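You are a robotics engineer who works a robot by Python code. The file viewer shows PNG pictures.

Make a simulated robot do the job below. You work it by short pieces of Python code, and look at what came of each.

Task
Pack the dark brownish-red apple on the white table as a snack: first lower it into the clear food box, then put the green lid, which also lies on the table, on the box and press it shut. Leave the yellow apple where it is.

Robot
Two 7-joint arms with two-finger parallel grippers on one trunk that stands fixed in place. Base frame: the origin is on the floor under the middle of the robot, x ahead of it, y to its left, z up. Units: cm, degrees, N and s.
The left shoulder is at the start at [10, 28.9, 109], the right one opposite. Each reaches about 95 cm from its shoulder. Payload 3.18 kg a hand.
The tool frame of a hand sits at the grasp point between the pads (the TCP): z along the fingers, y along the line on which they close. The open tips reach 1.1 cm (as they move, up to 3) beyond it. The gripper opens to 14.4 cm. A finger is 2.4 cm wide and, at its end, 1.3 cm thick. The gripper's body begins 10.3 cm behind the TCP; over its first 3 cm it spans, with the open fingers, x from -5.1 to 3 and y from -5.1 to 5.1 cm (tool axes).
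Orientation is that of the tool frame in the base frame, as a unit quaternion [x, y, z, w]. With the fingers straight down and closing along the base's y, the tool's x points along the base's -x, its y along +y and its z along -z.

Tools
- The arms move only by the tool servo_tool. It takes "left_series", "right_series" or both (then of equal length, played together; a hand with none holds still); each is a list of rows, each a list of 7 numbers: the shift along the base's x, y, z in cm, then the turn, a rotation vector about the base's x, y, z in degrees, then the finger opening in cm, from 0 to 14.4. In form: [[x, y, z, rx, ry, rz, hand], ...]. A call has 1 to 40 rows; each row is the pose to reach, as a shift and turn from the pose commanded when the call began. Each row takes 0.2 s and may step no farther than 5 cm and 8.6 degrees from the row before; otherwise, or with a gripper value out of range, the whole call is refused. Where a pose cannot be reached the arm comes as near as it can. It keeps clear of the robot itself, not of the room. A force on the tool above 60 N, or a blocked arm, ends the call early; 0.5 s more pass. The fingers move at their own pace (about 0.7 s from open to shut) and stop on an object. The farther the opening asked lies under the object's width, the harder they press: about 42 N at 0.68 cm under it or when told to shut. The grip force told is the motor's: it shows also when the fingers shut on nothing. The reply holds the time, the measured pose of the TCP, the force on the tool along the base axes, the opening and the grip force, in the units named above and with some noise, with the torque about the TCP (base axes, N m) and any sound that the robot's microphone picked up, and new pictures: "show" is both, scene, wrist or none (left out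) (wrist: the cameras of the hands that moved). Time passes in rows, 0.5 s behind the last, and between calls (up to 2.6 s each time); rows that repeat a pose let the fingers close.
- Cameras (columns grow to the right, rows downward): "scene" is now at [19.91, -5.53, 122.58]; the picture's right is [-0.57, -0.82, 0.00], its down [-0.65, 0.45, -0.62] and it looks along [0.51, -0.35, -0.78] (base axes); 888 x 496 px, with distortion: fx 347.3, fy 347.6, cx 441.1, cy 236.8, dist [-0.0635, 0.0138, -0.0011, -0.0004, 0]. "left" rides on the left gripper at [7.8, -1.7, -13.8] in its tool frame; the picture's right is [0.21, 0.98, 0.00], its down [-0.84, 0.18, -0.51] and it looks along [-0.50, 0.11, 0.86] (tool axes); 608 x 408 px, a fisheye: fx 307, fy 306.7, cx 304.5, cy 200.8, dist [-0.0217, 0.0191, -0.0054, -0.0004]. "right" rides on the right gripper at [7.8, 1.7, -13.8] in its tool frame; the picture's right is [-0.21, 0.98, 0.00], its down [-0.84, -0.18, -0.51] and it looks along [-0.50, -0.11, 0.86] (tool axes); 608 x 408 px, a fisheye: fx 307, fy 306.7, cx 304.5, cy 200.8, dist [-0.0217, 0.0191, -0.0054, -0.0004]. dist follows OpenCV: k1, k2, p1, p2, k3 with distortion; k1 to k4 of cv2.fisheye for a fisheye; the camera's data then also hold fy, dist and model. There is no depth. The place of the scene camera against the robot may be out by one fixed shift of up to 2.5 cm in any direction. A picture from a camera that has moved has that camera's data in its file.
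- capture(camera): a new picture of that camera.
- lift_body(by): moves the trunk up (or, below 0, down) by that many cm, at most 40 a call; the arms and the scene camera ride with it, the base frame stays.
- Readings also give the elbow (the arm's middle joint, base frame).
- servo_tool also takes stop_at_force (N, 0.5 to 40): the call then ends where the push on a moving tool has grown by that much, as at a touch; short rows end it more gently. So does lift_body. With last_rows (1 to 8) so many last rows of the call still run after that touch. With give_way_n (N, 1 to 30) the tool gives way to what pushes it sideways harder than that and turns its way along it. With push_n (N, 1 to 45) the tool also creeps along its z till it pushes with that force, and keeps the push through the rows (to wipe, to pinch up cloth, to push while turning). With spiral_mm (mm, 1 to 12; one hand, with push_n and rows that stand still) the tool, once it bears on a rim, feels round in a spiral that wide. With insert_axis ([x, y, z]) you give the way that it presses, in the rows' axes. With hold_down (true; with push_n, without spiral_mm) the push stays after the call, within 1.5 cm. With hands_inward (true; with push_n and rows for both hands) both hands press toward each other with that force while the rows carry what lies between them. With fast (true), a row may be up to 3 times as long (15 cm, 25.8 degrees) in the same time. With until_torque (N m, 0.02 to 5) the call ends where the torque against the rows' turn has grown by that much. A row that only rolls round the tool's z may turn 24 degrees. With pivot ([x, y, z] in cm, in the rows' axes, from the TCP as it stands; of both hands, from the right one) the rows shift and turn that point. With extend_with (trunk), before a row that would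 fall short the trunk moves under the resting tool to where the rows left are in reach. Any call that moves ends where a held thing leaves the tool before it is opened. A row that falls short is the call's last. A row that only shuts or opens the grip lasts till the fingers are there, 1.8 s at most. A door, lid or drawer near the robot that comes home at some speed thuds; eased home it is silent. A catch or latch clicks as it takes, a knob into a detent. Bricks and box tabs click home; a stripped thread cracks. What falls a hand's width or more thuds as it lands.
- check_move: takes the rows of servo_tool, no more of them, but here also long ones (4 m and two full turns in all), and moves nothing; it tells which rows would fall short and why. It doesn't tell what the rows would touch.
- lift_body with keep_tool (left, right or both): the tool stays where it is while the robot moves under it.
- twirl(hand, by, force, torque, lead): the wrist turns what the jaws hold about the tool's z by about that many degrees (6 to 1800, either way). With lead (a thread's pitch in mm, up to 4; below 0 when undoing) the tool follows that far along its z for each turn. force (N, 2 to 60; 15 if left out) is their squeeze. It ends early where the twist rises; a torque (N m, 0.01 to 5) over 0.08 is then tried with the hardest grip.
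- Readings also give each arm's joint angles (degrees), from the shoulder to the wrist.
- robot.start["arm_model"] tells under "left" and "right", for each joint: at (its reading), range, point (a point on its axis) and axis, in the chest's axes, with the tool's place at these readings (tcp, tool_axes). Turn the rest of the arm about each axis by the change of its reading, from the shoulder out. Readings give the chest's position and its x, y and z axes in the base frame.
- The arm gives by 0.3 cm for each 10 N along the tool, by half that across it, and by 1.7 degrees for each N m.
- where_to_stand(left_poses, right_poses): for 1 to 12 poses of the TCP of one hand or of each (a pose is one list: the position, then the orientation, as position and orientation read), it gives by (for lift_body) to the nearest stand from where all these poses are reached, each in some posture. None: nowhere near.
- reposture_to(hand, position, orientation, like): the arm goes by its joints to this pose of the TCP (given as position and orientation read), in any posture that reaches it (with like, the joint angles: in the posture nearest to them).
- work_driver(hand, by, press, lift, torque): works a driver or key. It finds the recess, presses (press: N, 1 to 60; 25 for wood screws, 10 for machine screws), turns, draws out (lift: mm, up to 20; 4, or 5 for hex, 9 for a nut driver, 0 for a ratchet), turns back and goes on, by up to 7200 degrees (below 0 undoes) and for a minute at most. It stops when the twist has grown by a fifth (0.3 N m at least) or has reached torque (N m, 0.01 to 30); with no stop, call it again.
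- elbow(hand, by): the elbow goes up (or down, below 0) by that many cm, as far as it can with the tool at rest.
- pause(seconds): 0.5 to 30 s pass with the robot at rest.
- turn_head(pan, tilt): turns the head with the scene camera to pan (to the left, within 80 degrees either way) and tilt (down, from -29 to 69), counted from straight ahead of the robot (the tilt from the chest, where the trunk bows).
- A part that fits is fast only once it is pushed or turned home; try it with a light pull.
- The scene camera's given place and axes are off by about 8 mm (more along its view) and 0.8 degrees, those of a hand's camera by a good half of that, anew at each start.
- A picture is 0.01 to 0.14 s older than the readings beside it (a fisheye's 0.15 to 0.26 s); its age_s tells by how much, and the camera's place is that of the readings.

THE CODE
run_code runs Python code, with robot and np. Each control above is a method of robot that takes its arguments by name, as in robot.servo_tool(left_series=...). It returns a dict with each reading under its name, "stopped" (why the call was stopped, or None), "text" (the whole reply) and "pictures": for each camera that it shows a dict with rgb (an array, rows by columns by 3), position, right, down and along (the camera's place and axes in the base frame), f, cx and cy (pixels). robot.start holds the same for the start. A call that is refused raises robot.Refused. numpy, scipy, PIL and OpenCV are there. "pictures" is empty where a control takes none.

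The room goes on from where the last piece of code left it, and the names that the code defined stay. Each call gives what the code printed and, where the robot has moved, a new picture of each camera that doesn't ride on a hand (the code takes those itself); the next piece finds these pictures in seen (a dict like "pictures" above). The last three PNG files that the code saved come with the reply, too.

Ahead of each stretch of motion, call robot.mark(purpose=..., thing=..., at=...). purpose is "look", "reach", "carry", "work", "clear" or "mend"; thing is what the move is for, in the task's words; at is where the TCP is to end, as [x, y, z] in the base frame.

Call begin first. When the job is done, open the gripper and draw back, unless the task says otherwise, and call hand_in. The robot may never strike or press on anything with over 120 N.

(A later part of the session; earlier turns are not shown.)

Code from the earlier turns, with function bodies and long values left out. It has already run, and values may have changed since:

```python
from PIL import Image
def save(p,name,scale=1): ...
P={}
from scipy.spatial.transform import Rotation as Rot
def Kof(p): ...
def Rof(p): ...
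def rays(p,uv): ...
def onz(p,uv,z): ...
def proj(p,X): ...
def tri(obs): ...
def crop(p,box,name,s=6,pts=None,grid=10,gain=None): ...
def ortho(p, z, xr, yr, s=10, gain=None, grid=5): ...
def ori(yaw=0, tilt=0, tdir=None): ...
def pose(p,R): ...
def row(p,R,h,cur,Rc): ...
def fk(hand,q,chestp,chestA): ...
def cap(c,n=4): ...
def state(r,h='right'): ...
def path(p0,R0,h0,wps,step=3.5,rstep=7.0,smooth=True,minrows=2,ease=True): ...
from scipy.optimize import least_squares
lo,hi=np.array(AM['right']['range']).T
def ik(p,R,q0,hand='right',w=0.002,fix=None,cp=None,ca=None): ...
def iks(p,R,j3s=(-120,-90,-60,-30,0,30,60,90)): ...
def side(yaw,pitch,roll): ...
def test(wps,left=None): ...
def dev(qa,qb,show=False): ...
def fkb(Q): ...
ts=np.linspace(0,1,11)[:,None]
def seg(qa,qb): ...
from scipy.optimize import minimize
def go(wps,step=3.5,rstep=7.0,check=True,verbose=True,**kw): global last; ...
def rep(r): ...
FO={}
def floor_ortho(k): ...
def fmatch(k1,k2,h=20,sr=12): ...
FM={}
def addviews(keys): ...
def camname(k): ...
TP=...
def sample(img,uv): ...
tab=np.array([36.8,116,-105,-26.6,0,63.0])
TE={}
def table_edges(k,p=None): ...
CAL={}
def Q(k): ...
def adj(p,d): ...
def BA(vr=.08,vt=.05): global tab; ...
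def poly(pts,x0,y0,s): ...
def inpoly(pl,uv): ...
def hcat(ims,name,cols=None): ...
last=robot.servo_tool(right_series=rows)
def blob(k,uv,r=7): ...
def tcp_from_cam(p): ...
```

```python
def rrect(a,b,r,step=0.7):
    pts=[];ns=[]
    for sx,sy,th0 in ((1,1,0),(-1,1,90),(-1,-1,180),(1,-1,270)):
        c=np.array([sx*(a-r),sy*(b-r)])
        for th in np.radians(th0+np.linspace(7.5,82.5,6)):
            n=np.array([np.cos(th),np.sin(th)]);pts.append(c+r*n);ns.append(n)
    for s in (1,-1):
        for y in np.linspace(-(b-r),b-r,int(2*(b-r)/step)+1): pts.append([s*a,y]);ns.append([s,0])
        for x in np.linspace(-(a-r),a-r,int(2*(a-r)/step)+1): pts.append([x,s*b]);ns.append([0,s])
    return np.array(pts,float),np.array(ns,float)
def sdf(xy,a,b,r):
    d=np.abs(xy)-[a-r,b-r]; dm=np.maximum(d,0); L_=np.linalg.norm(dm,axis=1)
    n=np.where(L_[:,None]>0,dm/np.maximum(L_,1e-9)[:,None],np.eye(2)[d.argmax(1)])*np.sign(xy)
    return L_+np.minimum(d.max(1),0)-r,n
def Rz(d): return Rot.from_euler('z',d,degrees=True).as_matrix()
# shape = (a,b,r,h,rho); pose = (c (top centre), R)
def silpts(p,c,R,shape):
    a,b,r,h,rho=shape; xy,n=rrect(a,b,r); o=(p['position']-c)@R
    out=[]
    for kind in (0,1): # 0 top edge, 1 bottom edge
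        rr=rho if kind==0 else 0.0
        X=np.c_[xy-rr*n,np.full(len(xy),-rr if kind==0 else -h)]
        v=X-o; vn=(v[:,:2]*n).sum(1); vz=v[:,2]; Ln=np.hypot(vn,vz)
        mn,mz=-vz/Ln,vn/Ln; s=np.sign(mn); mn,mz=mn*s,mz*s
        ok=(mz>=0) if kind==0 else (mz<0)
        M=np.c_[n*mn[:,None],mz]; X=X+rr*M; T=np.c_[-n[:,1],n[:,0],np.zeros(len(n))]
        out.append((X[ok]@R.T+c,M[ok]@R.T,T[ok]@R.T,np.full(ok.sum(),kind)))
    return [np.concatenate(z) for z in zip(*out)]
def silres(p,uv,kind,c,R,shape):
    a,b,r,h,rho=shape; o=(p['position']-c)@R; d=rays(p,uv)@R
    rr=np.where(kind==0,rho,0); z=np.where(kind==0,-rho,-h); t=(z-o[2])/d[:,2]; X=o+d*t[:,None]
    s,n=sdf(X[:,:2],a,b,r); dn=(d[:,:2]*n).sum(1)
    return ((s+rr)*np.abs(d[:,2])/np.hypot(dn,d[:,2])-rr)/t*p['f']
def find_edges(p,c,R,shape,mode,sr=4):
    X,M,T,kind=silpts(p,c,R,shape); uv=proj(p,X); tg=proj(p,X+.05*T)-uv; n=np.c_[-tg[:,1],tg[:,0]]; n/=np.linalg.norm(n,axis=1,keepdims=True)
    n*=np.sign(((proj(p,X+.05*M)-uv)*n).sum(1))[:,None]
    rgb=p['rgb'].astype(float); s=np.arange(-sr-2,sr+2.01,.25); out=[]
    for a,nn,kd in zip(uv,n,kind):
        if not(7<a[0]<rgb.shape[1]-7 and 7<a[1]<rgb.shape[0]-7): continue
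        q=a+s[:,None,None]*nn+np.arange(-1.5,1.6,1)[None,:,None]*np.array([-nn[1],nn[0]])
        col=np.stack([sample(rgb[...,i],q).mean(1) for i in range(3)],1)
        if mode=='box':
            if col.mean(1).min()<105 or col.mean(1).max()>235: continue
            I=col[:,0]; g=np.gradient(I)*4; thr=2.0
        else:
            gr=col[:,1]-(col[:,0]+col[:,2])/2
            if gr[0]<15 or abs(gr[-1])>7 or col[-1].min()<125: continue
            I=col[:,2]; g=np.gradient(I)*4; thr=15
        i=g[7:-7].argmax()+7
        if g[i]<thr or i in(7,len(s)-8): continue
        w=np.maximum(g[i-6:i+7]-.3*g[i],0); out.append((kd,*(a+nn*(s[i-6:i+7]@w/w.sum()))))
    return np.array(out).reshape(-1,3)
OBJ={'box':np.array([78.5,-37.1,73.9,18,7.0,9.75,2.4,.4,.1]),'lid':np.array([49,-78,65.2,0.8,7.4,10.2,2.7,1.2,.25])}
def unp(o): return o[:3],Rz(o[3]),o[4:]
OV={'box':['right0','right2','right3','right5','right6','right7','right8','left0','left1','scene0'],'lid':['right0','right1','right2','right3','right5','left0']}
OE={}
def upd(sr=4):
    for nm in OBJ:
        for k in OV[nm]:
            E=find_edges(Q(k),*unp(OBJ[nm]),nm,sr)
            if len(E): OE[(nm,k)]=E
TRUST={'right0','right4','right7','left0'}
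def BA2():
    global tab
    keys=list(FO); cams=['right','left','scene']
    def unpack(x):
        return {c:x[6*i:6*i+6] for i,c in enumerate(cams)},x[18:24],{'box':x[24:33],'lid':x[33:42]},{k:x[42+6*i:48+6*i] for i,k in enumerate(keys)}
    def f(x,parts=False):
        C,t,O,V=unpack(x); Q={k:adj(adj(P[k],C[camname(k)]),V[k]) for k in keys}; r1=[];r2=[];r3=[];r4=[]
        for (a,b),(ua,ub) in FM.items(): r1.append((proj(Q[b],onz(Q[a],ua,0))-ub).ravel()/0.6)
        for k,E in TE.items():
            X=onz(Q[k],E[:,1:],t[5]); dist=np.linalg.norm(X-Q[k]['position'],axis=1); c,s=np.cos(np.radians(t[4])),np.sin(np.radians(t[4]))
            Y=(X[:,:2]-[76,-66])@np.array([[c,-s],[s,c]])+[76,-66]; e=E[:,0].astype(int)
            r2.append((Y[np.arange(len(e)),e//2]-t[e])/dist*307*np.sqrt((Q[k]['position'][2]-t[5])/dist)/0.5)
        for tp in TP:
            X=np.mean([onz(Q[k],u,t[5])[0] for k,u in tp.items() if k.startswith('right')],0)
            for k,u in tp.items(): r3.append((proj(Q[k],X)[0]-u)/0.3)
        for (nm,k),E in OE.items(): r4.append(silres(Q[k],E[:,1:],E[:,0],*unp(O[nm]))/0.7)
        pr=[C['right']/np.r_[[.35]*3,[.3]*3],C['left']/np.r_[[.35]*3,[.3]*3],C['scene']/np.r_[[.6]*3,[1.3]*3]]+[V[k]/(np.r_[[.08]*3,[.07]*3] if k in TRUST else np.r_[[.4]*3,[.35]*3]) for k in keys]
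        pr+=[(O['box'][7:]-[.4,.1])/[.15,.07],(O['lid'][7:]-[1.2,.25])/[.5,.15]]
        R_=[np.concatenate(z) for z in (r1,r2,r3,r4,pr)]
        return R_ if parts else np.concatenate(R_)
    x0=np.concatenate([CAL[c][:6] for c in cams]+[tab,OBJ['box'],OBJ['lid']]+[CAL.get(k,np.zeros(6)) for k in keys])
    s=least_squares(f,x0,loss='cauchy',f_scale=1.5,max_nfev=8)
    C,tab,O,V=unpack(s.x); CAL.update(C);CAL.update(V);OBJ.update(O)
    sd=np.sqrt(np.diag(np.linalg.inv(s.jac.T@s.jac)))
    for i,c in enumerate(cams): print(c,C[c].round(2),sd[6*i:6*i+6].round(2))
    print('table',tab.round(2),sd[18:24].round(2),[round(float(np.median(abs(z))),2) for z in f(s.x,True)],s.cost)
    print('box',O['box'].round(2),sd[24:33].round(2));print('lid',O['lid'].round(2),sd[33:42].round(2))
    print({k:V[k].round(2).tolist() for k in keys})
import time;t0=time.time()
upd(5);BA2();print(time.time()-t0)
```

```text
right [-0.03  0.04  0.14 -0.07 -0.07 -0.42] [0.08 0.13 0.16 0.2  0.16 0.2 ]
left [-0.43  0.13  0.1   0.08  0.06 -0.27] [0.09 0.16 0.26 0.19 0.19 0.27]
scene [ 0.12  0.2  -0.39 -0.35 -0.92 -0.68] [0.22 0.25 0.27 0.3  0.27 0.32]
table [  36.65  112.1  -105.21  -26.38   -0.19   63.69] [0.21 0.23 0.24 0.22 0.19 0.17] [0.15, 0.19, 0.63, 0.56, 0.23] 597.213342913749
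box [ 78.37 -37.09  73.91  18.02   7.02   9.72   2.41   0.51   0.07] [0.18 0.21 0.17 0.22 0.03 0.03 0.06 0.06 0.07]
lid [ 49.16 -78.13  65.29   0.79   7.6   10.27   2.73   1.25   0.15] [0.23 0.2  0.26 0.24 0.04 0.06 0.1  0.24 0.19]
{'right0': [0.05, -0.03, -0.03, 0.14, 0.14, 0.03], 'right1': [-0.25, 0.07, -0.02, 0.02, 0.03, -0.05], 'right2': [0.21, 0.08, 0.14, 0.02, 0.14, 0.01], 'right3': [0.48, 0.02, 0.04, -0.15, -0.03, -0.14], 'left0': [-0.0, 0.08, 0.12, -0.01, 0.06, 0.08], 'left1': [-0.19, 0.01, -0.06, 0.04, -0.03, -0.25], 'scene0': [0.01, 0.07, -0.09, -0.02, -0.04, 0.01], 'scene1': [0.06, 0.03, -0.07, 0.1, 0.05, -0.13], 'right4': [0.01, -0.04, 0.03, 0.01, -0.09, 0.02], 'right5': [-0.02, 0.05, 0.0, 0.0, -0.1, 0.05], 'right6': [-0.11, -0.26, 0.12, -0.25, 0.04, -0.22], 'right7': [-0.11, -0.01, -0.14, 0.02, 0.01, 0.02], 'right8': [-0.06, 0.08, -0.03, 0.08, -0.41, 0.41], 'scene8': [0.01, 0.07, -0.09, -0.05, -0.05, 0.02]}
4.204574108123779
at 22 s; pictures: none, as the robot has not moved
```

```python
upd(2.5);BA2()
def over(k,nm,s=3,gain=None,pose=None):
    p=Q(k); X=silpts(p,*(pose or unp(OBJ[nm])))[0]; uv=proj(p,X); H,W_=p['rgb'].shape[:2]
    b=(max(0,int(uv[:,0].min())-10),max(0,int(uv[:,1].min())-10),min(W_,int(uv[:,0].max())+10),min(H,int(uv[:,1].max())+10))
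    s=max(1,int(min(620/(b[2]-b[0]),460/(b[3]-b[1]))))
    crop(p,b,'/tmp/t.png',s,pts=[('red',uv)]+([('blue',OE[(nm,k)][:,1:])] if (nm,k) in OE else []),gain=gain,grid=0); return Image.open('/tmp/t.png').copy()
hcat([over(k,'box') for k in ('right0','right3','right6','right8')],'a.png',2)
hcat([over(k,'lid') for k in ('right0','right1','right2','right3')],'b.png',2)
```

```text
right [-0.1   0.04  0.04  0.03  0.01 -0.57] [0.07 0.13 0.15 0.2  0.16 0.22]
left [-0.48  0.26  0.17  0.09  0.15 -0.35] [0.09 0.13 0.17 0.21 0.19 0.25]
scene [ 0.16  0.17 -0.42 -0.27 -0.89 -0.93] [0.22 0.25 0.26 0.31 0.27 0.34]
table [  36.84  112.09 -105.11  -26.33   -0.13   63.92] [0.21 0.23 0.23 0.22 0.19 0.18] [0.14, 0.16, 0.75, 0.32, 0.24] 317.79295590133734
box [ 78.24 -37.03  74.22  18.48   6.92   9.64   2.38   0.76   0.02] [0.18 0.22 0.18 0.2  0.03 0.03 0.06 0.06 0.11]
lid [ 49.2  -77.99  66.12   0.48   7.44  10.11   3.01   2.27   0.28] [0.22 0.2  0.22 0.22 0.03 0.04 0.07 0.15 0.15]
{'right0': [0.02, -0.01, -0.03, 0.11, 0.13, 0.03], 'right1': [-0.21, 0.06, -0.01, 0.01, 0.14, -0.05], 'right2': [0.34, 0.12, 0.08, -0.02, 0.3, 0.05], 'right3': [0.54, 0.01, 0.11, -0.14, 0.02, -0.14], 'left0': [-0.01, 0.01, 0.01, 0.0, 0.01, -0.01], 'left1': [-0.2, -0.08, -0.18, 0.08, -0.1, -0.33], 'scene0': [-0.01, 0.07, -0.08, -0.08, -0.11, -0.04], 'scene1': [0.07, -0.03, -0.04, 0.1, 0.09, -0.04], 'right4': [0.03, 0.02, 0.07, -0.02, -0.06, 0.02], 'right5': [0.02, 0.07, 0.07, 0.01, -0.08, 0.04], 'right6': [-0.15, -0.25, 0.17, -0.28, -0.0, -0.26], 'right7': [-0.1, -0.01, -0.04, -0.02, -0.01, -0.13], 'right8': [-0.11, 0.09, 0.02, 0.05, -0.48, 0.38], 'scene8': [0.03, 0.05, -0.06, -0.02, 0.01, -0.07]}
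at 22 s; pictures: a.png, t.png, b.png
```

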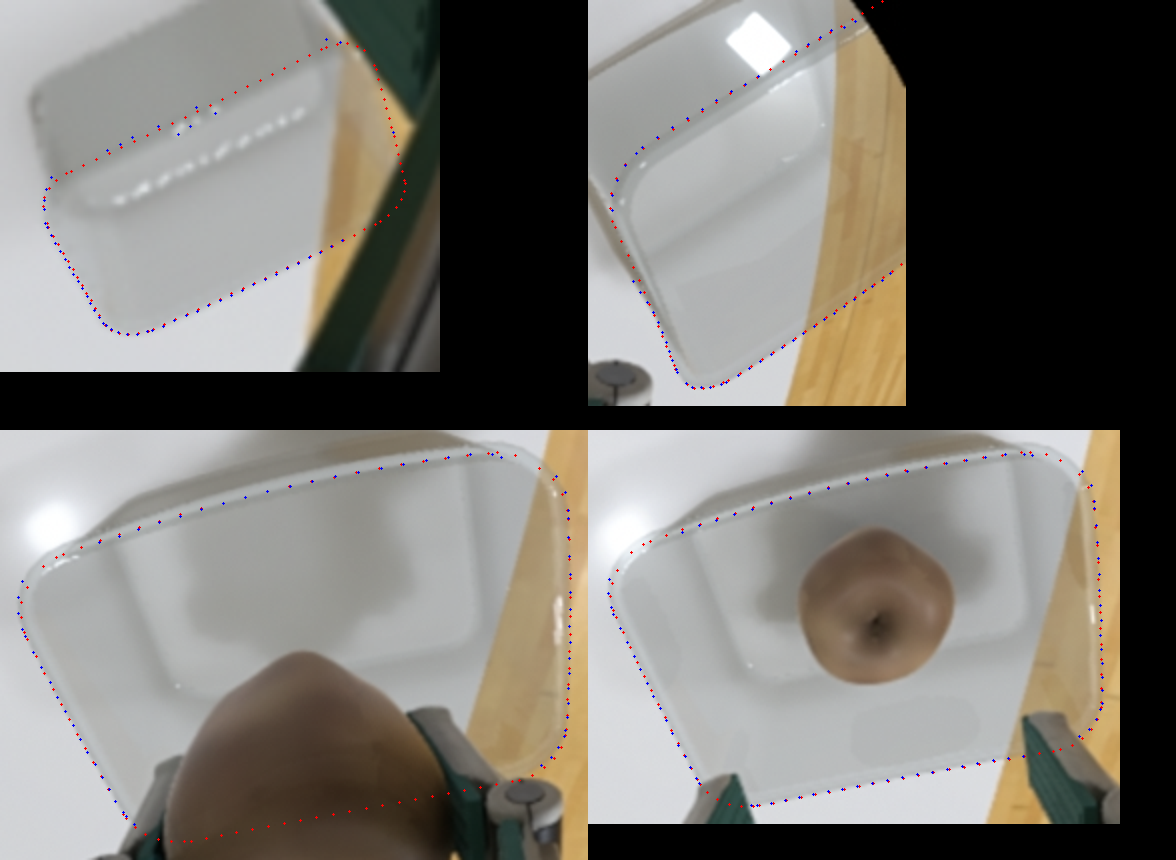

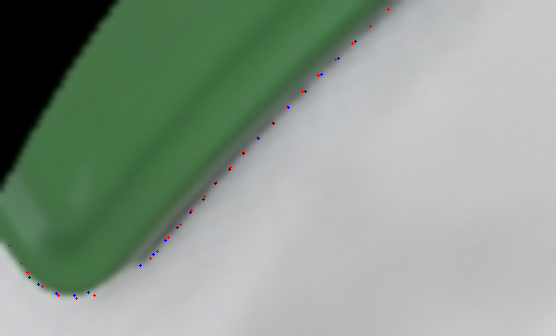

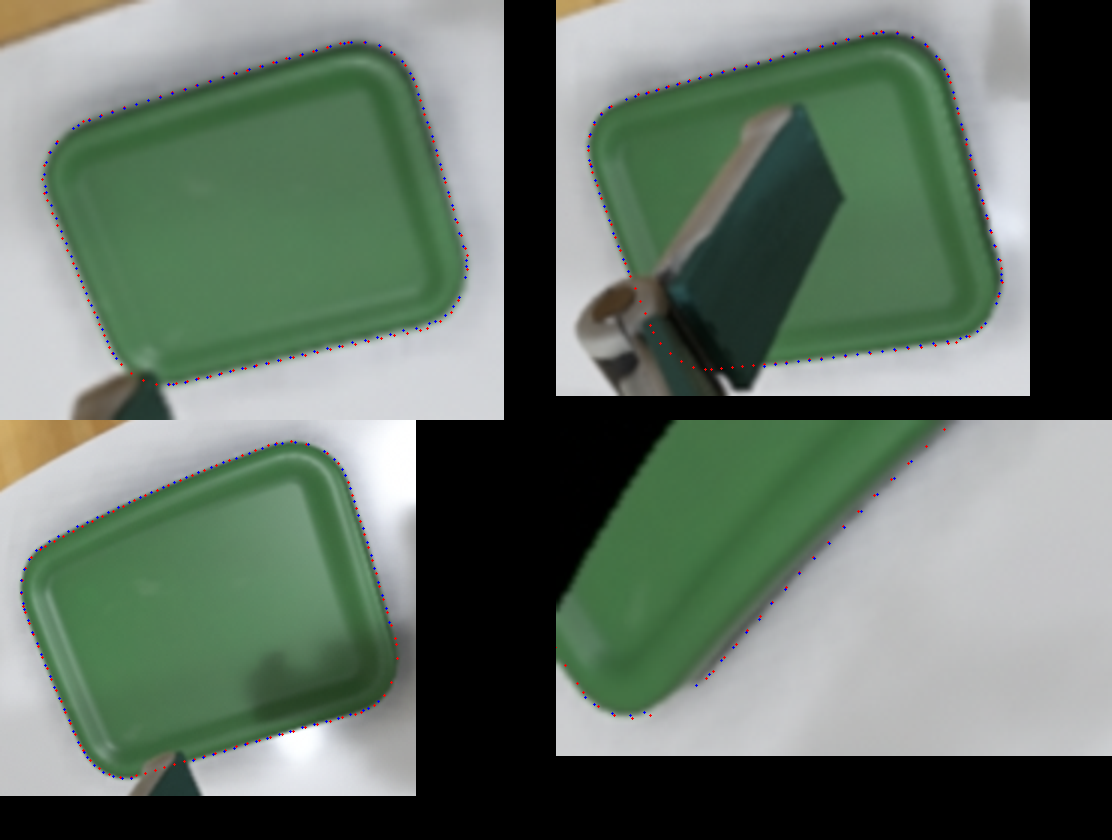

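```python
def find_edges(p,c,R,shape,mode,sr=4,near=0):
    X,M,T,kind=silpts(p,c,R,shape); uv=proj(p,X); tg=proj(p,X+.05*T)-uv; n=np.c_[-tg[:,1],tg[:,0]]; n/=np.linalg.norm(n,axis=1,keepdims=True)
    n*=np.sign(((proj(p,X+.05*M)-uv)*n).sum(1))[:,None]
    rgb=p['rgb'].astype(float); s=np.arange(-sr-2,sr+2.01,.25); out=[]
    for a,nn,kd in zip(uv,n,kind):
        if not(7<a[0]<rgb.shape[1]-7 and 7<a[1]<rgb.shape[0]-7): continue
        q=a+s[:,None,None]*nn+np.arange(-1.5,1.6,1)[None,:,None]*np.array([-nn[1],nn[0]])
        col=np.stack([sample(rgb[...,i],q).mean(1) for i in range(3)],1)
        if mode=='box':
            if col.mean(1).min()<105 or col.mean(1).max()>235: continue
            g=np.gradient(col[:,0])*4*(near if kd==1 else 1); thr=2.0
        else:
            gr=col[:,1]-(col[:,0]+col[:,2])/2
            if gr[0]<18 or abs(gr[-1])>7 or col[-1].min()<90: continue
            g=-np.gradient(gr)*4; thr=4
        i=g[7:-7].argmax()+7
        if g[i]<thr or i in(7,len(s)-8): continue
        w=np.maximum(g[i-6:i+7]-.3*g[i],0); out.append((kd,*(a+nn*(s[i-6:i+7]@w/w.sum()))))
    return np.array(out).reshape(-1,3)
NEAR={'right6':-1,'right8':-1}
def upd(sr=4):
    OE.clear()
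    for nm in OBJ:
        for k in OV[nm]:
            E=find_edges(Q(k),*unp(OBJ[nm]),nm,sr,NEAR.get(k,0))
            if len(E): OE[(nm,k)]=E
OBJ['box']=np.array([78.2,-37.05,73.95,18,7.15,9.72,2.41,.4,.07]);OBJ['lid']=np.array([49.2,-78,66,0.6,7.4,10.1,2.8,1.3,.2])
upd(4);BA2();upd(2.5);BA2()
hcat([over(k,'box') for k in ('right7','right3','right6','right8')],'a.png',2)
hcat([over(k,'lid') for k in ('right0','left0','right2','right3')],'b.png',2)
```

```text
right [-0.07  0.07  0.07 -0.01  0.02 -0.45] [0.06 0.13 0.15 0.2  0.16 0.21]
left [-0.48  0.26  0.2   0.04  0.11 -0.37] [0.09 0.13 0.17 0.19 0.18 0.25]
scene [ 0.13  0.17 -0.39 -0.21 -0.93 -0.87] [0.22 0.24 0.26 0.31 0.27 0.32]
table [  36.79  112.13 -105.07  -26.34   -0.16   63.81] [0.2  0.21 0.24 0.21 0.18 0.17] [0.14, 0.15, 0.35, 0.22, 0.22] 227.90295249927937
box [ 78.2  -37.11  74.15  18.43   7.08   9.67   2.6    0.34   0.13] [0.17 0.21 0.18 0.21 0.03 0.03 0.05 0.13 0.07]
lid [ 49.13 -77.94  65.94   0.44   7.35  10.04   2.93   1.71   0.04] [0.21 0.21 0.33 0.22 0.03 0.04 0.07 0.29 0.4 ]
{'right0': [0.01, -0.02, -0.0, 0.12, 0.04, 0.0], 'right1': [-0.21, 0.06, 0.01, 0.03, 0.08, -0.08], 'right2': [0.3, 0.12, 0.15, -0.04, 0.19, 0.01], 'right3': [0.48, 0.11, 0.05, -0.19, -0.07, -0.14], 'left0': [-0.0, 0.02, 0.02, -0.01, 0.01, -0.02], 'left1': [-0.22, -0.08, -0.17, 0.08, -0.15, -0.3], 'scene0': [-0.0, 0.07, -0.06, -0.05, -0.08, -0.05], 'scene1': [0.04, -0.03, -0.04, 0.11, 0.01, -0.02], 'right4': [0.03, 0.0, 0.05, -0.01, -0.1, 0.01], 'right5': [-0.0, 0.14, 0.01, -0.03, -0.12, 0.06], 'right6': [-0.06, -0.25, 0.19, -0.29, 0.1, -0.18], 'right7': [-0.01, -0.03, -0.05, -0.01, 0.11, -0.03], 'right8': [-0.1, 0.1, 0.02, 0.03, -0.47, 0.42], 'scene8': [0.02, 0.04, -0.05, -0.01, 0.01, -0.01]}
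right [-0.04  0.12 -0.02 -0.06  0.08 -0.43] [0.06 0.1  0.12 0.19 0.15 0.2 ]
left [-0.5   0.32  0.09 -0.07 -0.04 -0.4 ] [0.09 0.11 0.13 0.19 0.17 0.23]
scene [ 0.14  0.1  -0.49  0.01 -0.91 -0.85] [0.22 0.23 0.25 0.29 0.26 0.31]
table [  36.83  112.16 -105.14  -26.39   -0.04   63.8 ] [0.19 0.2  0.24 0.21 0.13 0.17] [0.13, 0.14, 0.25, 0.21, 0.22] 207.70036899206895
box [ 78.16 -37.15  74.14  18.85   7.07   9.67   2.64   0.33   0.15] [0.17 0.21 0.17 0.16 0.03 0.03 0.06 0.14 0.08]
lid [ 49.17 -77.98  66.27   0.46   7.3    9.94   2.86   2.19   0.2 ] [0.2  0.2  0.22 0.18 0.03 0.04 0.07 0.17 0.15]
{'right0': [-0.02, -0.02, -0.03, 0.04, 0.02, 0.01], 'right1': [-0.25, 0.03, -0.02, -0.03, 0.07, -0.08], 'right2': [0.28, 0.13, 0.12, -0.11, 0.19, 0.03], 'right3': [0.45, 0.12, 0.06, -0.21, -0.13, -0.16], 'left0': [-0.01, 0.02, 0.01, -0.01, 0.0, -0.0], 'left1': [-0.21, -0.08, -0.18, 0.08, -0.13, -0.31], 'scene0': [0.01, 0.05, -0.07, -0.06, -0.06, -0.03], 'scene1': [0.03, -0.04, -0.04, 0.09, 0.02, -0.02], 'right4': [0.01, 0.02, 0.07, -0.0, -0.14, 0.01], 'right5': [-0.04, 0.14, 0.03, -0.02, -0.18, 0.04], 'right6': [-0.08, -0.21, 0.19, -0.3, 0.01, -0.2], 'right7': [-0.0, -0.01, -0.05, -0.02, 0.06, -0.03], 'right8': [-0.13, 0.13, 0.01, 0.01, -0.58, 0.38], 'scene8': [0.02, 0.03, -0.06, -0.02, -0.01, 0.0]}
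at 22 s; pictures: a.png, t.png, b.png
```

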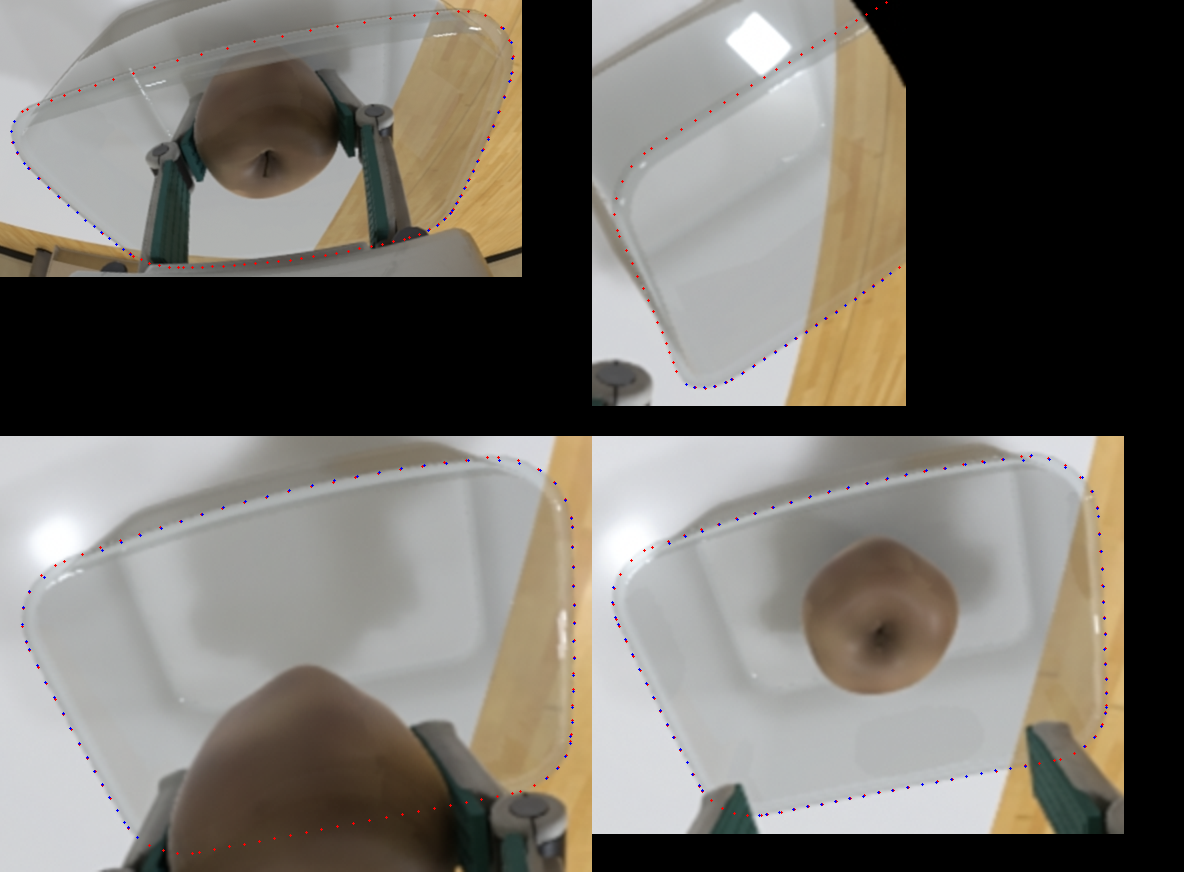

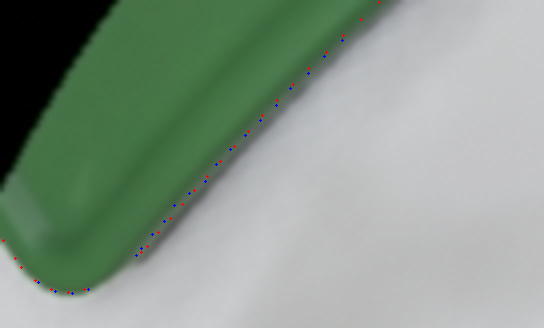

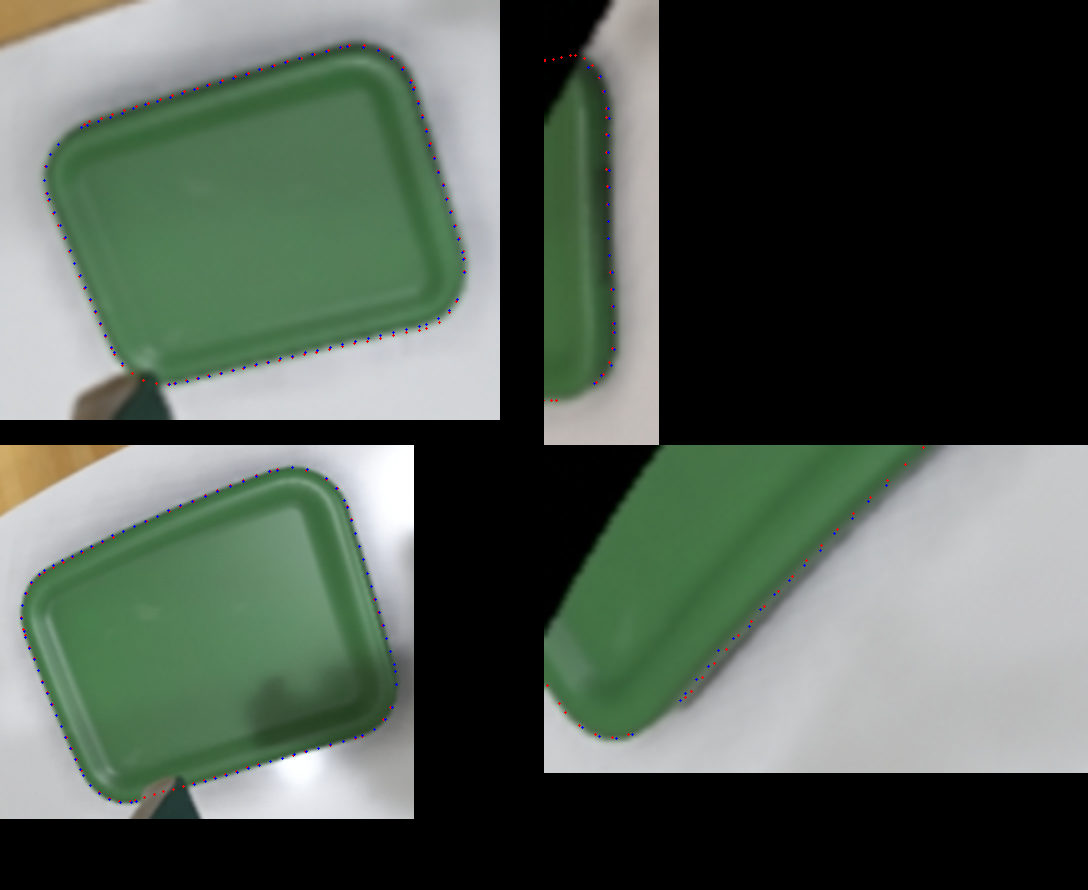

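```python
Rt=np.array([[-0.21,0.98,0],[-0.84,-0.18,-0.51],[-0.50,-0.11,0.86]]).T
Rt=Rot.from_matrix(np.array([Rot.from_quat(q).as_matrix().T@Rof(P[k]) for k,q in (('right0',[0,1,-0.001,0.001]),('right4',[0.087,0.989,-0.02,0.12]),('right7',[-0.154,0.981,0.008,0.121]),('right8',[-0.154,0.981,0.008,0.121]))])).mean().as_matrix()
print(Rt.T.round(3))
def toolcam(k):
    p=dict(P[k]);p['position']=np.array([7.8,1.7,-13.8]);p['right'],p['down'],p['along']=Rt.T; return adj(p,CAL['right'])
ims=[]
for k,pts in (('right0',[(185,195),(429,147)]),('right3',[(212,181),(397,145)]),('right8',[(232,175),(376,145)]),('right5',[(240,171),(356,148)])):
    for u,v in pts:
        crop(P[k],(u-22,v-10,u+23,v+40),'/tmp/t.png',7,grid=5); ims.append(Image.open('/tmp/t.png').copy())
import os; os.remove('/tmp/t.png')
hcat(ims,'a.png',4)
print(tri([(Q('right0'),(196,148)),(Q('right2'),(167,112))]),tri([(Q('right3'),(19.5,46)),(Q('right2'),(159.5,185.5))]))
print('table corner bottom',tri([(Q('scene0'),(479,342.5)),(Q('scene1'),(543.3,373))]))
cur,Rc,hc=state(last)
C1=((30,-78,68),side(0,10,1)); D1=((41,-78,61.5),side(0,10,1)); D2=((33,-78,65),side(0,0,1)); E1=((69,-40,80),side(18,0,1))
for nm,w in {'direct':[((40,-72,82),side(-10,20,1))],
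 'via out':[((70,-62,86),side(-30,20,1)),((45,-78,82),side(-30,15,1))],
 'via out2':[((72,-65,84),ori(-20,60,-30)),((55,-85,84),side(-45,10,1)),((36,-84,78),side(-25,10,1))]}.items():
    print(nm,test(w+[C1,D1,D2,((33,-78,80),side(0,0,1)),E1]))
```

```text
[[-0.209  0.978 -0.001]
 [-0.843 -0.18  -0.507]
 [-0.496 -0.105  0.862]]
(array([ 46.45470396, -79.92320794,  65.43391794]), [0.05, 0.05]) (array([ 54.01618236, -84.03215815,  65.99552794]), [0.06, 0.06])
table corner bottom (array([ 36.8675966 , -26.63771552,  58.54009746]), [0.03, 0.03])
direct right hand would fall short: row 6 (row 6: joint 5, 6 at its end (1 is at the shoulder); short by 51.2 cm and 21.0 degrees; another posture of the arm reaches the last po
via out right hand would fall short: row 1, 2, 3, 4, 5, 6, 7 (row 1: the arm would meet the robot's body; short by 9.7 cm and 51.0 degrees; another posture of the arm reaches the
via out2 right hand would fall short: row 2, 3, 4, 5, 6, 7, 8 (row 2: the arm would meet the robot's body; short by 21.2 cm and 89.0 degrees; another posture of the arm reaches th
at 22 s; pictures: scene, a.png
```

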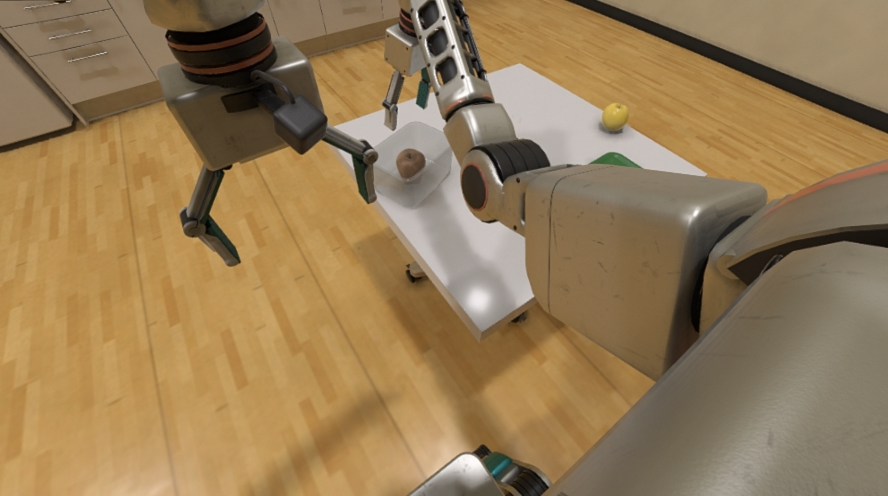

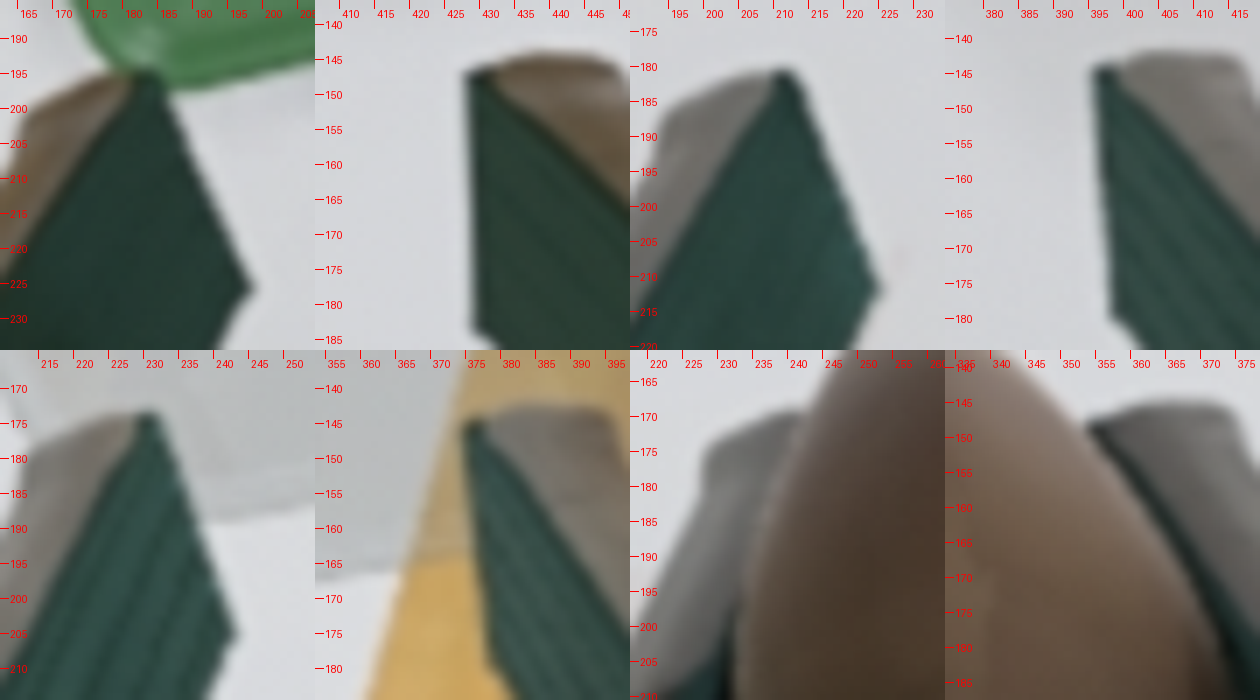

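```python
def onplane(p,uv,ax,val):
    d=rays(p,uv);o=p['position'];return o+d*((val-o[ax])/d[:,ax:ax+1])
for k,w,a,b in (('right0',14.39,[(184.6,194.2),(198.7,225.7)],[(427.8,146),(429.2,183)]),('right3',11.2,[(212.7,180.2),(225.6,212)],[(395.3,144),(398.3,180)]),('right8',8.76,[(231.7,173),(243.5,205.3)],[(374.3,145),(378.5,180)])):
    tc=toolcam(k); print(w,onplane(tc,a,1,-w/2).round(2).tolist(),onplane(tc,b,1,w/2).round(2).tolist())
CP,CA=last['chest position'],last['chest axes']; q0=np.array(last['right_joint angles'])
for pos,yaw,pitch in (((40,-78,84),-20,10),((45,-80,88),-25,10),((34,-80,80),-15,5),((50,-75,88),-25,15)):
  for j3 in (-50,-25,0):
    qc,e,el=ik(np.array(pos,float),side(yaw,pitch,1),[0,60,j3,90,70,50,70],fix=(2,j3))
    p,R,pts=fkb(q0+(qc-q0)*ts)
    print(pos,j3,qc.round(0),e.round(2),el.round(0),dev(q0,qc),'wrist min',pts[:,5,2].min().round(0),np.round(seg(q0,qc)[:2]))
```

```text
14.39 [[1.04, -7.2, 1.21], [-1.34, -7.2, 1.22]] [[1.33, 7.2, 0.74], [-0.96, 7.2, 0.66]]
11.2 [[1.03, -5.6, 2.41], [-1.43, -5.6, 2.5]] [[1.29, 5.6, 1.85], [-1.04, 5.6, 1.82]]
8.76 [[1.06, -4.38, 2.81], [-1.4, -4.38, 2.89]] [[1.42, 4.38, 1.93], [-0.83, 4.38, 1.86]]
(40, -78, 84) -50 [-52. 132. -53. 108.  94. 127.  70.] 0.02 [ 31. -58. 117.] (np.float64(13.5), np.float64(72.3)) wrist min 78.0 [ 89. 248.]
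(40, -78, 84) -25 [-57. 134. -53. 108.  95. 132.  70.] 0.16 [ 33. -57. 115.] (np.float64(14.0), np.float64(71.3)) wrist min 78.0 [ 93. 248.]
(40, -78, 84) 0 [-58.  45.  52. 108.  75.  10.  80.] 0.31 [-12. -57. 100.] (np.float64(19.7), np.float64(65.4)) wrist min 76.0 [106. 244.]
(45, -80, 88) -50 [-35. 134. -55. 109. 107. 103.  79.] 0.03 [ 29. -57. 123.] (np.float64(12.4), np.float64(76.2)) wrist min 83.0 [ 82. 246.]
(45, -80, 88) -25 [-49.  50.  54. 109. 164.  12. -10.] 0.57 [ -9. -58.  97.] (np.float64(26.1), np.float64(61.4)) wrist min 80.0 [104. 226.]
(45, -80, 88) 0 [-38.  44.  54. 109.  37. -15. 123.] 0.29 [ -8. -56.  93.] (np.float64(15.0), np.float64(73.5)) wrist min 81.0 [ 92. 259.]
(34, -80, 80) -50 [-48. 112. -50.  95.  77. 127.  62.] 0.0 [ 21. -64. 113.] (np.float64(14.0), np.float64(69.6)) wrist min 72.0 [ 86. 246.]
(34, -80, 80) -25 [-66. 119. -44.  94.  77. 144.  58.] 0.14 [ 26. -62. 109.] (np.float64(15.5), np.float64(66.5)) wrist min 72.0 [102. 248.]
(34, -80, 80) 0 [-66.  49.  43.  94.  42.  42.  99.] 0.32 [-11. -58. 103.] (np.float64(18.8), np.float64(63.2)) wrist min 70.0 [110. 250.]
(50, -75, 88) -50 [ -9. 127. -50. 115. 118.  73.  68.] 0.0 [ 19. -59. 127.] (np.float64(14.8), np.float64(81.5)) wrist min 91.0 [ 78. 248.]
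(50, -75, 88) -25 [-52.  59.  52. 115. 164.  29. -12.] 1.01 [ -5. -61. 100.] (np.float64(24.1), np.float64(63.2)) wrist min 83.0 [106. 226.]
(50, -75, 88) 0 [-54.  59.  53. 115. 164.  29. -11.] 0.73 [ -5. -61. 101.] (np.float64(24.6), np.float64(62.8)) wrist min 83.0 [108. 227.]
at 22 s; pictures: none, as the robot has not moved
```

```python
def simulate(wps,q,show=3):
    cur,Rc,_=state(last); rows=path(cur,Rc,5,[(p,R,5) for p,R in wps],step=2,rstep=4,ease=False); q=np.array(q,float)
    for i,r in enumerate(rows):
        p=cur+r[:3];R=Rot.from_rotvec(np.radians(r[3:6]))*Rc
        q,e,el=ik(p,R,q,w=0.01)
        if i%show==0 or i==len(rows)-1: print(p.round(0),q.round(0),e.round(1),el.round(0))
    return q
up=((33,-78,80),side(0,0,1))
base=[((40,-72,82),side(-10,20,1)),C1,D1,D2,up]
simulate(base+[E1],q0,6)
for mid in ([((45,-70,80),side(0,0,1))],[((55,-70,80),side(-10,0,1))],[((55,-58,80),side(10,0,1))],[((55,-58,80),side(30,0,1))],[((60,-60,80),side(-20,0,1))]):
    print(mid[0][0],test(base+mid+[E1]))
```

```text
[ 77. -38.  85.] [ 71.   4.  13.  69. 120. 147.  94.] 0.0 [ 42. -32.  92.]
[ 69. -45.  84.] [ 58.   8.  26.  93. 122. 158.  97.] 0.0 [ 37. -35.  85.]
[ 62. -52.  84.] [ 50.   6.  45. 107. 126. 161. 100.] 0.0 [ 33. -35.  81.]
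[ 55. -58.  83.] [ 50.   4.  66. 114. 130. 162. 103.] 0.0 [ 32. -34.  80.]
[ 47. -65.  83.] [ 52.   6.  86. 116. 134. 164. 108.] 0.0 [ 32. -36.  81.]
[ 40. -72.  82.] [ 56.  12. 102. 113. 136. 164. 114.] 0.0 [ 33. -39.  83.]
[ 34. -76.  73.] [ 44.  21. 115.  88. 147. 163. 103.] 0.0 [ 25. -45.  80.]
[ 35. -78.  65.] [ 42.  30. 126.  63. 149. 148.  97.] 0.0 [ 23. -49.  81.]
[ 37. -78.  63.] [ 42.  32. 132.  52. 152. 141.  96.] 0.0 [ 22. -50.  82.]
[ 33. -78.  73.] [ 39.  28. 121.  70. 156. 163.  97.] 0.0 [ 22. -48.  80.]
[ 36. -75.  80.] [ 43.  21. 110.  88. 164. 164. 112.] 0.3 [ 25. -44.  80.]
[ 44. -66.  80.] [ 50.   7. 105. 100. 163. 163. 112.] 0.0 [ 30. -37.  80.]
[ 53. -57.  80.] [ 59.  -5. 102. 106. 160. 157. 112.] 0.0 [ 35. -29.  83.]
[ 61. -49.  80.] [ 69. -16. 103. 106. 157. 146. 111.] 0.0 [ 39. -22.  88.]
[ 69. -40.  80.] [ 80. -23. 110. 101. 155. 132. 109.] 0.0 [ 41. -17.  94.]
(45, -70, 80) every row is in reach
(55, -70, 80) right hand would fall short: row 7 (row 7: the arm would meet the robot's body; short by 7.0 cm and 7.0 degrees; another posture of the arm reaches the last pose; with ex
(55, -58, 80) right hand would fall short: row 6, 7 (row 6: the arm would meet the robot's body; short by 9.6 cm and 4.0 degrees; another posture of the arm reaches the last pose; with
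(55, -58, 80) right hand would fall short: row 6, 7 (row 6: joint 5, 6 at its end (1 is at the shoulder); short by 29.7 cm and 33.0 degrees; another posture of the arm reaches the last
(60, -60, 80) right hand would fall short: row 7 (row 7: the arm would meet the robot's body; short by 8.5 cm and 17.0 degrees; another posture of the arm reaches the last pose; with e
at 22 s; pictures: scene
```

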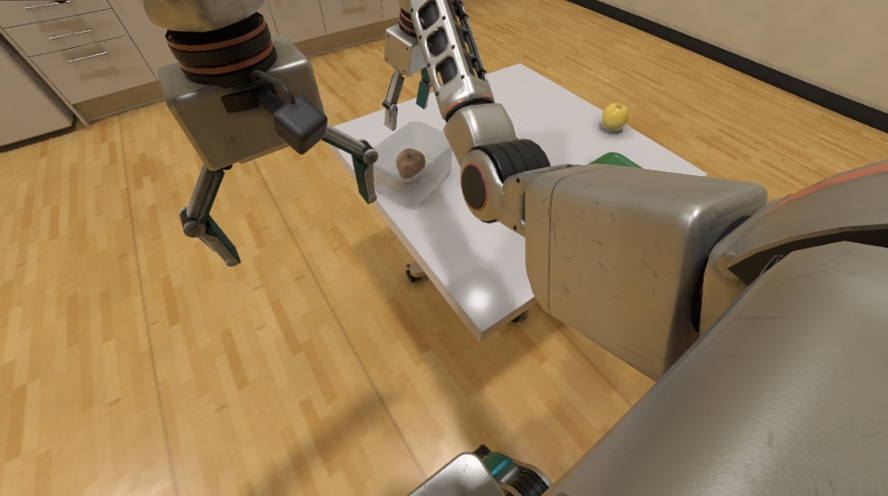

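```python
C0p=np.array([29.,-78,74]);C0R=side(0,8,1)
def cost(x,show=False):
    qm=np.clip(x,lo+15,hi-15); p,R,pts=fkb(q0+(qm-q0)*ts); ln,rot,_,d=seg(q0,qm)
    r2=np.degrees((Rot.from_matrix(R[-1])*C0R.inv()).magnitude()); l2=np.linalg.norm(p[-1]-C0p)
    pen=max(0,d-16)+max(0,max(79,min(p[0,2],p[-1,2])-4)-p[:,2].min())+max(0,80-pts[:,5,2].min())+max(0,78-pts[:,3,2].min())+max(0,pts[-1,3,0]-8)+max(0,98-pts[-1,3,2])+max(0,25-qm[5])
    if show:
        print(qm.round(0),round(ln),round(l2),round(rot),round(r2),round(d),round(pen,1))
        if show>1:
            for i in range(len(p)): print('   ',p[i].round(0),R[i][:,2].round(2),'elb',pts[i,3].round(0),'wr',pts[i,5].round(0))
    return ln+l2+0.3*(rot+r2)+10*pen
out=[]
for x0 in ([-9,110,-40,100,100,60,70],[-30,60,30,100,80,30,90],[10,90,-40,70,100,70,70],[20,90,-20,60,80,60,70]):
    x0=np.array(x0,float)
    for _ in range(2):
        s=minimize(cost,x0,method='Nelder-Mead',options=dict(maxfev=1200,initial_simplex=np.vstack([x0,x0+12*np.eye(7)]))); x0=s.x
    out.append((s.fun,s.x)); print(round(s.fun),end=' ');cost(s.x,1)
out.sort(key=lambda t:t[0]); cost(out[0][1],2)
```

```text
160 [ 39. 101. -97. 122.  97. 130.  75.] 70 10 183 82 16 0.0
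181 [  2.  74. -11. 129. 149. 116.  48.] 51 26 140 111 11 2.9
160 [ 37. 102. -94. 123. 103. 126.  77.] 70 10 182 83 16 0.0
173 [  48.   99. -101.   84.   71.  105.   87.] 71 23 223 41 16 0
[ 39. 101. -97. 122.  97. 130.  75.] 70 10 183 82 16 0.0
    [ 78. -37.  85.] [ 0.24  0.05 -0.97] elb [ 43. -31.  94.] wr [ 72. -38. 109.]
    [ 76. -48.  86.] [ 0.24 -0.27 -0.93] elb [ 41. -37.  92.] wr [ 70. -41. 110.]
    [ 73. -56.  88.] [ 0.21 -0.56 -0.8 ] elb [ 39. -42.  91.] wr [ 68. -42. 109.]
    [ 70. -61.  90.] [ 0.18 -0.77 -0.61] elb [ 36. -47.  91.] wr [ 66. -42. 106.]
    [ 67. -65.  92.] [ 0.17 -0.91 -0.38] elb [ 32. -52.  91.] wr [ 63. -42. 101.]
    [ 64. -68.  92.] [ 0.19 -0.97 -0.15] elb [ 28. -56.  93.] wr [ 59. -43.  96.]
    [ 60. -69.  91.] [ 0.25 -0.97  0.03] elb [ 24. -60.  95.] wr [ 54. -45.  90.]
    [ 55. -71.  88.] [ 0.34 -0.93  0.15] elb [ 19. -62.  98.] wr [ 46. -48.  85.]
    [ 49. -73.  86.] [ 0.44 -0.88  0.19] elb [ 15. -64. 102.] wr [ 38. -51.  81.]
    [ 41. -75.  84.] [ 0.51 -0.84  0.16] elb [ 11. -65. 107.] wr [ 28. -54.  80.]
    [ 32. -77.  84.] [ 0.54 -0.83  0.09] elb [  8. -65. 112.] wr [ 18. -56.  81.]
at 22 s; pictures: none, as the robot has not moved
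```

```python
pc=np.array([35.,-78,85]);Rcc=side(-48,0,1)
qc,e,el=ik(pc,Rcc,[39,101,-90,118,97,125,75],fix=(2,-90)); print(e);cost(qc,2)
def simulate2(p0,R0,wps,q,show=5):
    rows=path(p0,R0,5,[(p,R,5) for p,R in wps],step=2,rstep=4,ease=False); q=np.array(q,float)
    for i,r in enumerate(rows):
        p=p0+r[:3];R=Rot.from_rotvec(np.radians(r[3:6]))*R0
        q,e,el=ik(p,R,q,w=0.01)
        if i%show==0 or i==len(rows)-1: print(p.round(0),q.round(0),e.round(1),el.round(0))
    return q
simulate2(pc,Rcc,[((29,-78,66),side(0,6,1)),D1,D2,((35,-77,70),side(0,0,1)),((55,-58,80),side(10,0,1)),E1],qc)
```

```text
0.0005899424795644807
[ 33. 108. -90. 122. 107. 107.  33.] 71 13 231 49 17 1.5
    [ 78. -37.  85.] [ 0.24  0.05 -0.97] elb [ 43. -31.  94.] wr [ 72. -38. 109.]
    [ 76. -49.  86.] [ 0.24 -0.29 -0.93] elb [ 41. -37.  92.] wr [ 70. -42. 109.]
    [ 73. -58.  88.] [ 0.21 -0.58 -0.78] elb [ 38. -43.  91.] wr [ 67. -44. 108.]
    [ 70. -65.  91.] [ 0.18 -0.81 -0.56] elb [ 35. -49.  91.] wr [ 65. -45. 105.]
    [ 67. -69.  93.] [ 0.18 -0.93 -0.31] elb [ 31. -53.  91.] wr [ 62. -46. 101.]
    [ 64. -71.  94.] [ 0.23 -0.97 -0.07] elb [ 26. -58.  93.] wr [ 58. -47.  96.]
    [ 61. -73.  93.] [ 0.32 -0.94  0.11] elb [ 22. -61.  96.] wr [ 53. -49.  91.]
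    [ 57. -74.  91.] [ 0.44 -0.87  0.2 ] elb [ 17. -64. 100.] wr [ 46. -52.  86.]
    [ 51. -75.  89.] [ 0.56 -0.8   0.2 ] elb [ 13. -65. 105.] wr [ 37. -55.  83.]
    [ 44. -76.  86.] [ 0.64 -0.76  0.13] elb [ 10. -65. 111.] wr [ 28. -57.  83.]
    [ 35. -78.  85.] [ 0.67 -0.74 -0.  ] elb [  7. -64. 117.] wr [ 18. -59.  85.]
[ 35. -78.  83.] [ 31. 107. -92. 119. 102. 106.  37.] 0.0 [  8. -65. 116.]
[ 32. -78.  76.] [  24.   98. -100.   99.   80.  106.   55.] 0.0 [  9. -65. 111.]
[ 30. -78.  68.] [  19.   83. -105.   69.   60.  113.   68.] 0.0 [ 10. -65. 102.]
[ 36. -78.  63.] [  26.   76. -105.   56.   60.  100.   80.] 0.0 [ 12. -63.  97.]
[ 37. -78.  63.] [  25.   73. -104.   52.   60.  105.   79.] 0.0 [ 12. -63.  96.]
[ 35. -77.  70.] [  24.   83. -101.   67.   55.  111.   70.] 0.0 [ 11. -65. 101.]
[ 42. -70.  74.] [ 31.  90. -96.  84.  57.  95.  68.] 0.0 [ 11. -65. 106.]
[ 49. -64.  77.] [ 37.  93. -89.  96.  62.  78.  68.] 0.0 [ 10. -65. 108.]
[ 56. -57.  80.] [ 42.  91. -83. 103.  69.  63.  67.] 0.0 [ 11. -65. 107.]
[ 62. -49.  80.] [ 47.  83. -79. 104.  77.  51.  60.] 0.0 [ 14. -65. 103.]
[ 68. -42.  80.] [ 52.  73. -76. 102.  86.  41.  53.] 0.0 [ 19. -63.  99.]
[ 69. -40.  80.] [ 53.  70. -76. 101.  88.  39.  52.] 0.0 [ 20. -62.  98.]
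at 22 s; pictures: none, as the robot has not moved
```

```python
robot.mark(purpose='reach',thing='green lid',at=[42,-78,61])
try:
    r=robot.reposture_to(hand='right',position=pc.tolist(),orientation=[float(v) for v in Rcc.as_quat()],like=[float(v) for v in qc])
    last=r; rep(r)
    P['right10']=cap('right',2); save(P['right10'],'a.png',2)
except robot.Refused as e: print('refused',e)
```

```text
{'stopped': None, 'clock': 27.6, 'position': [34.97, -78.14, 84.98], 'orientation': [0.661, 0.252, 0.255, 0.659], 'wrist_force': [0.2, -0.2, -0.2], 'ft_torque': [-0.01, -0.01, -0.01], 'opening': 8.76, 'finger_force': 0.1, 'joint angles': [29.6, 107.7, -87.5, 121.7, 106.5, 108.0, 33.3], 'elbow': [7.62, -64.59, 116.79], 'chest position': [8.04, -0.09, 109.39]}
at 28 s; pictures: scene, a.png
```

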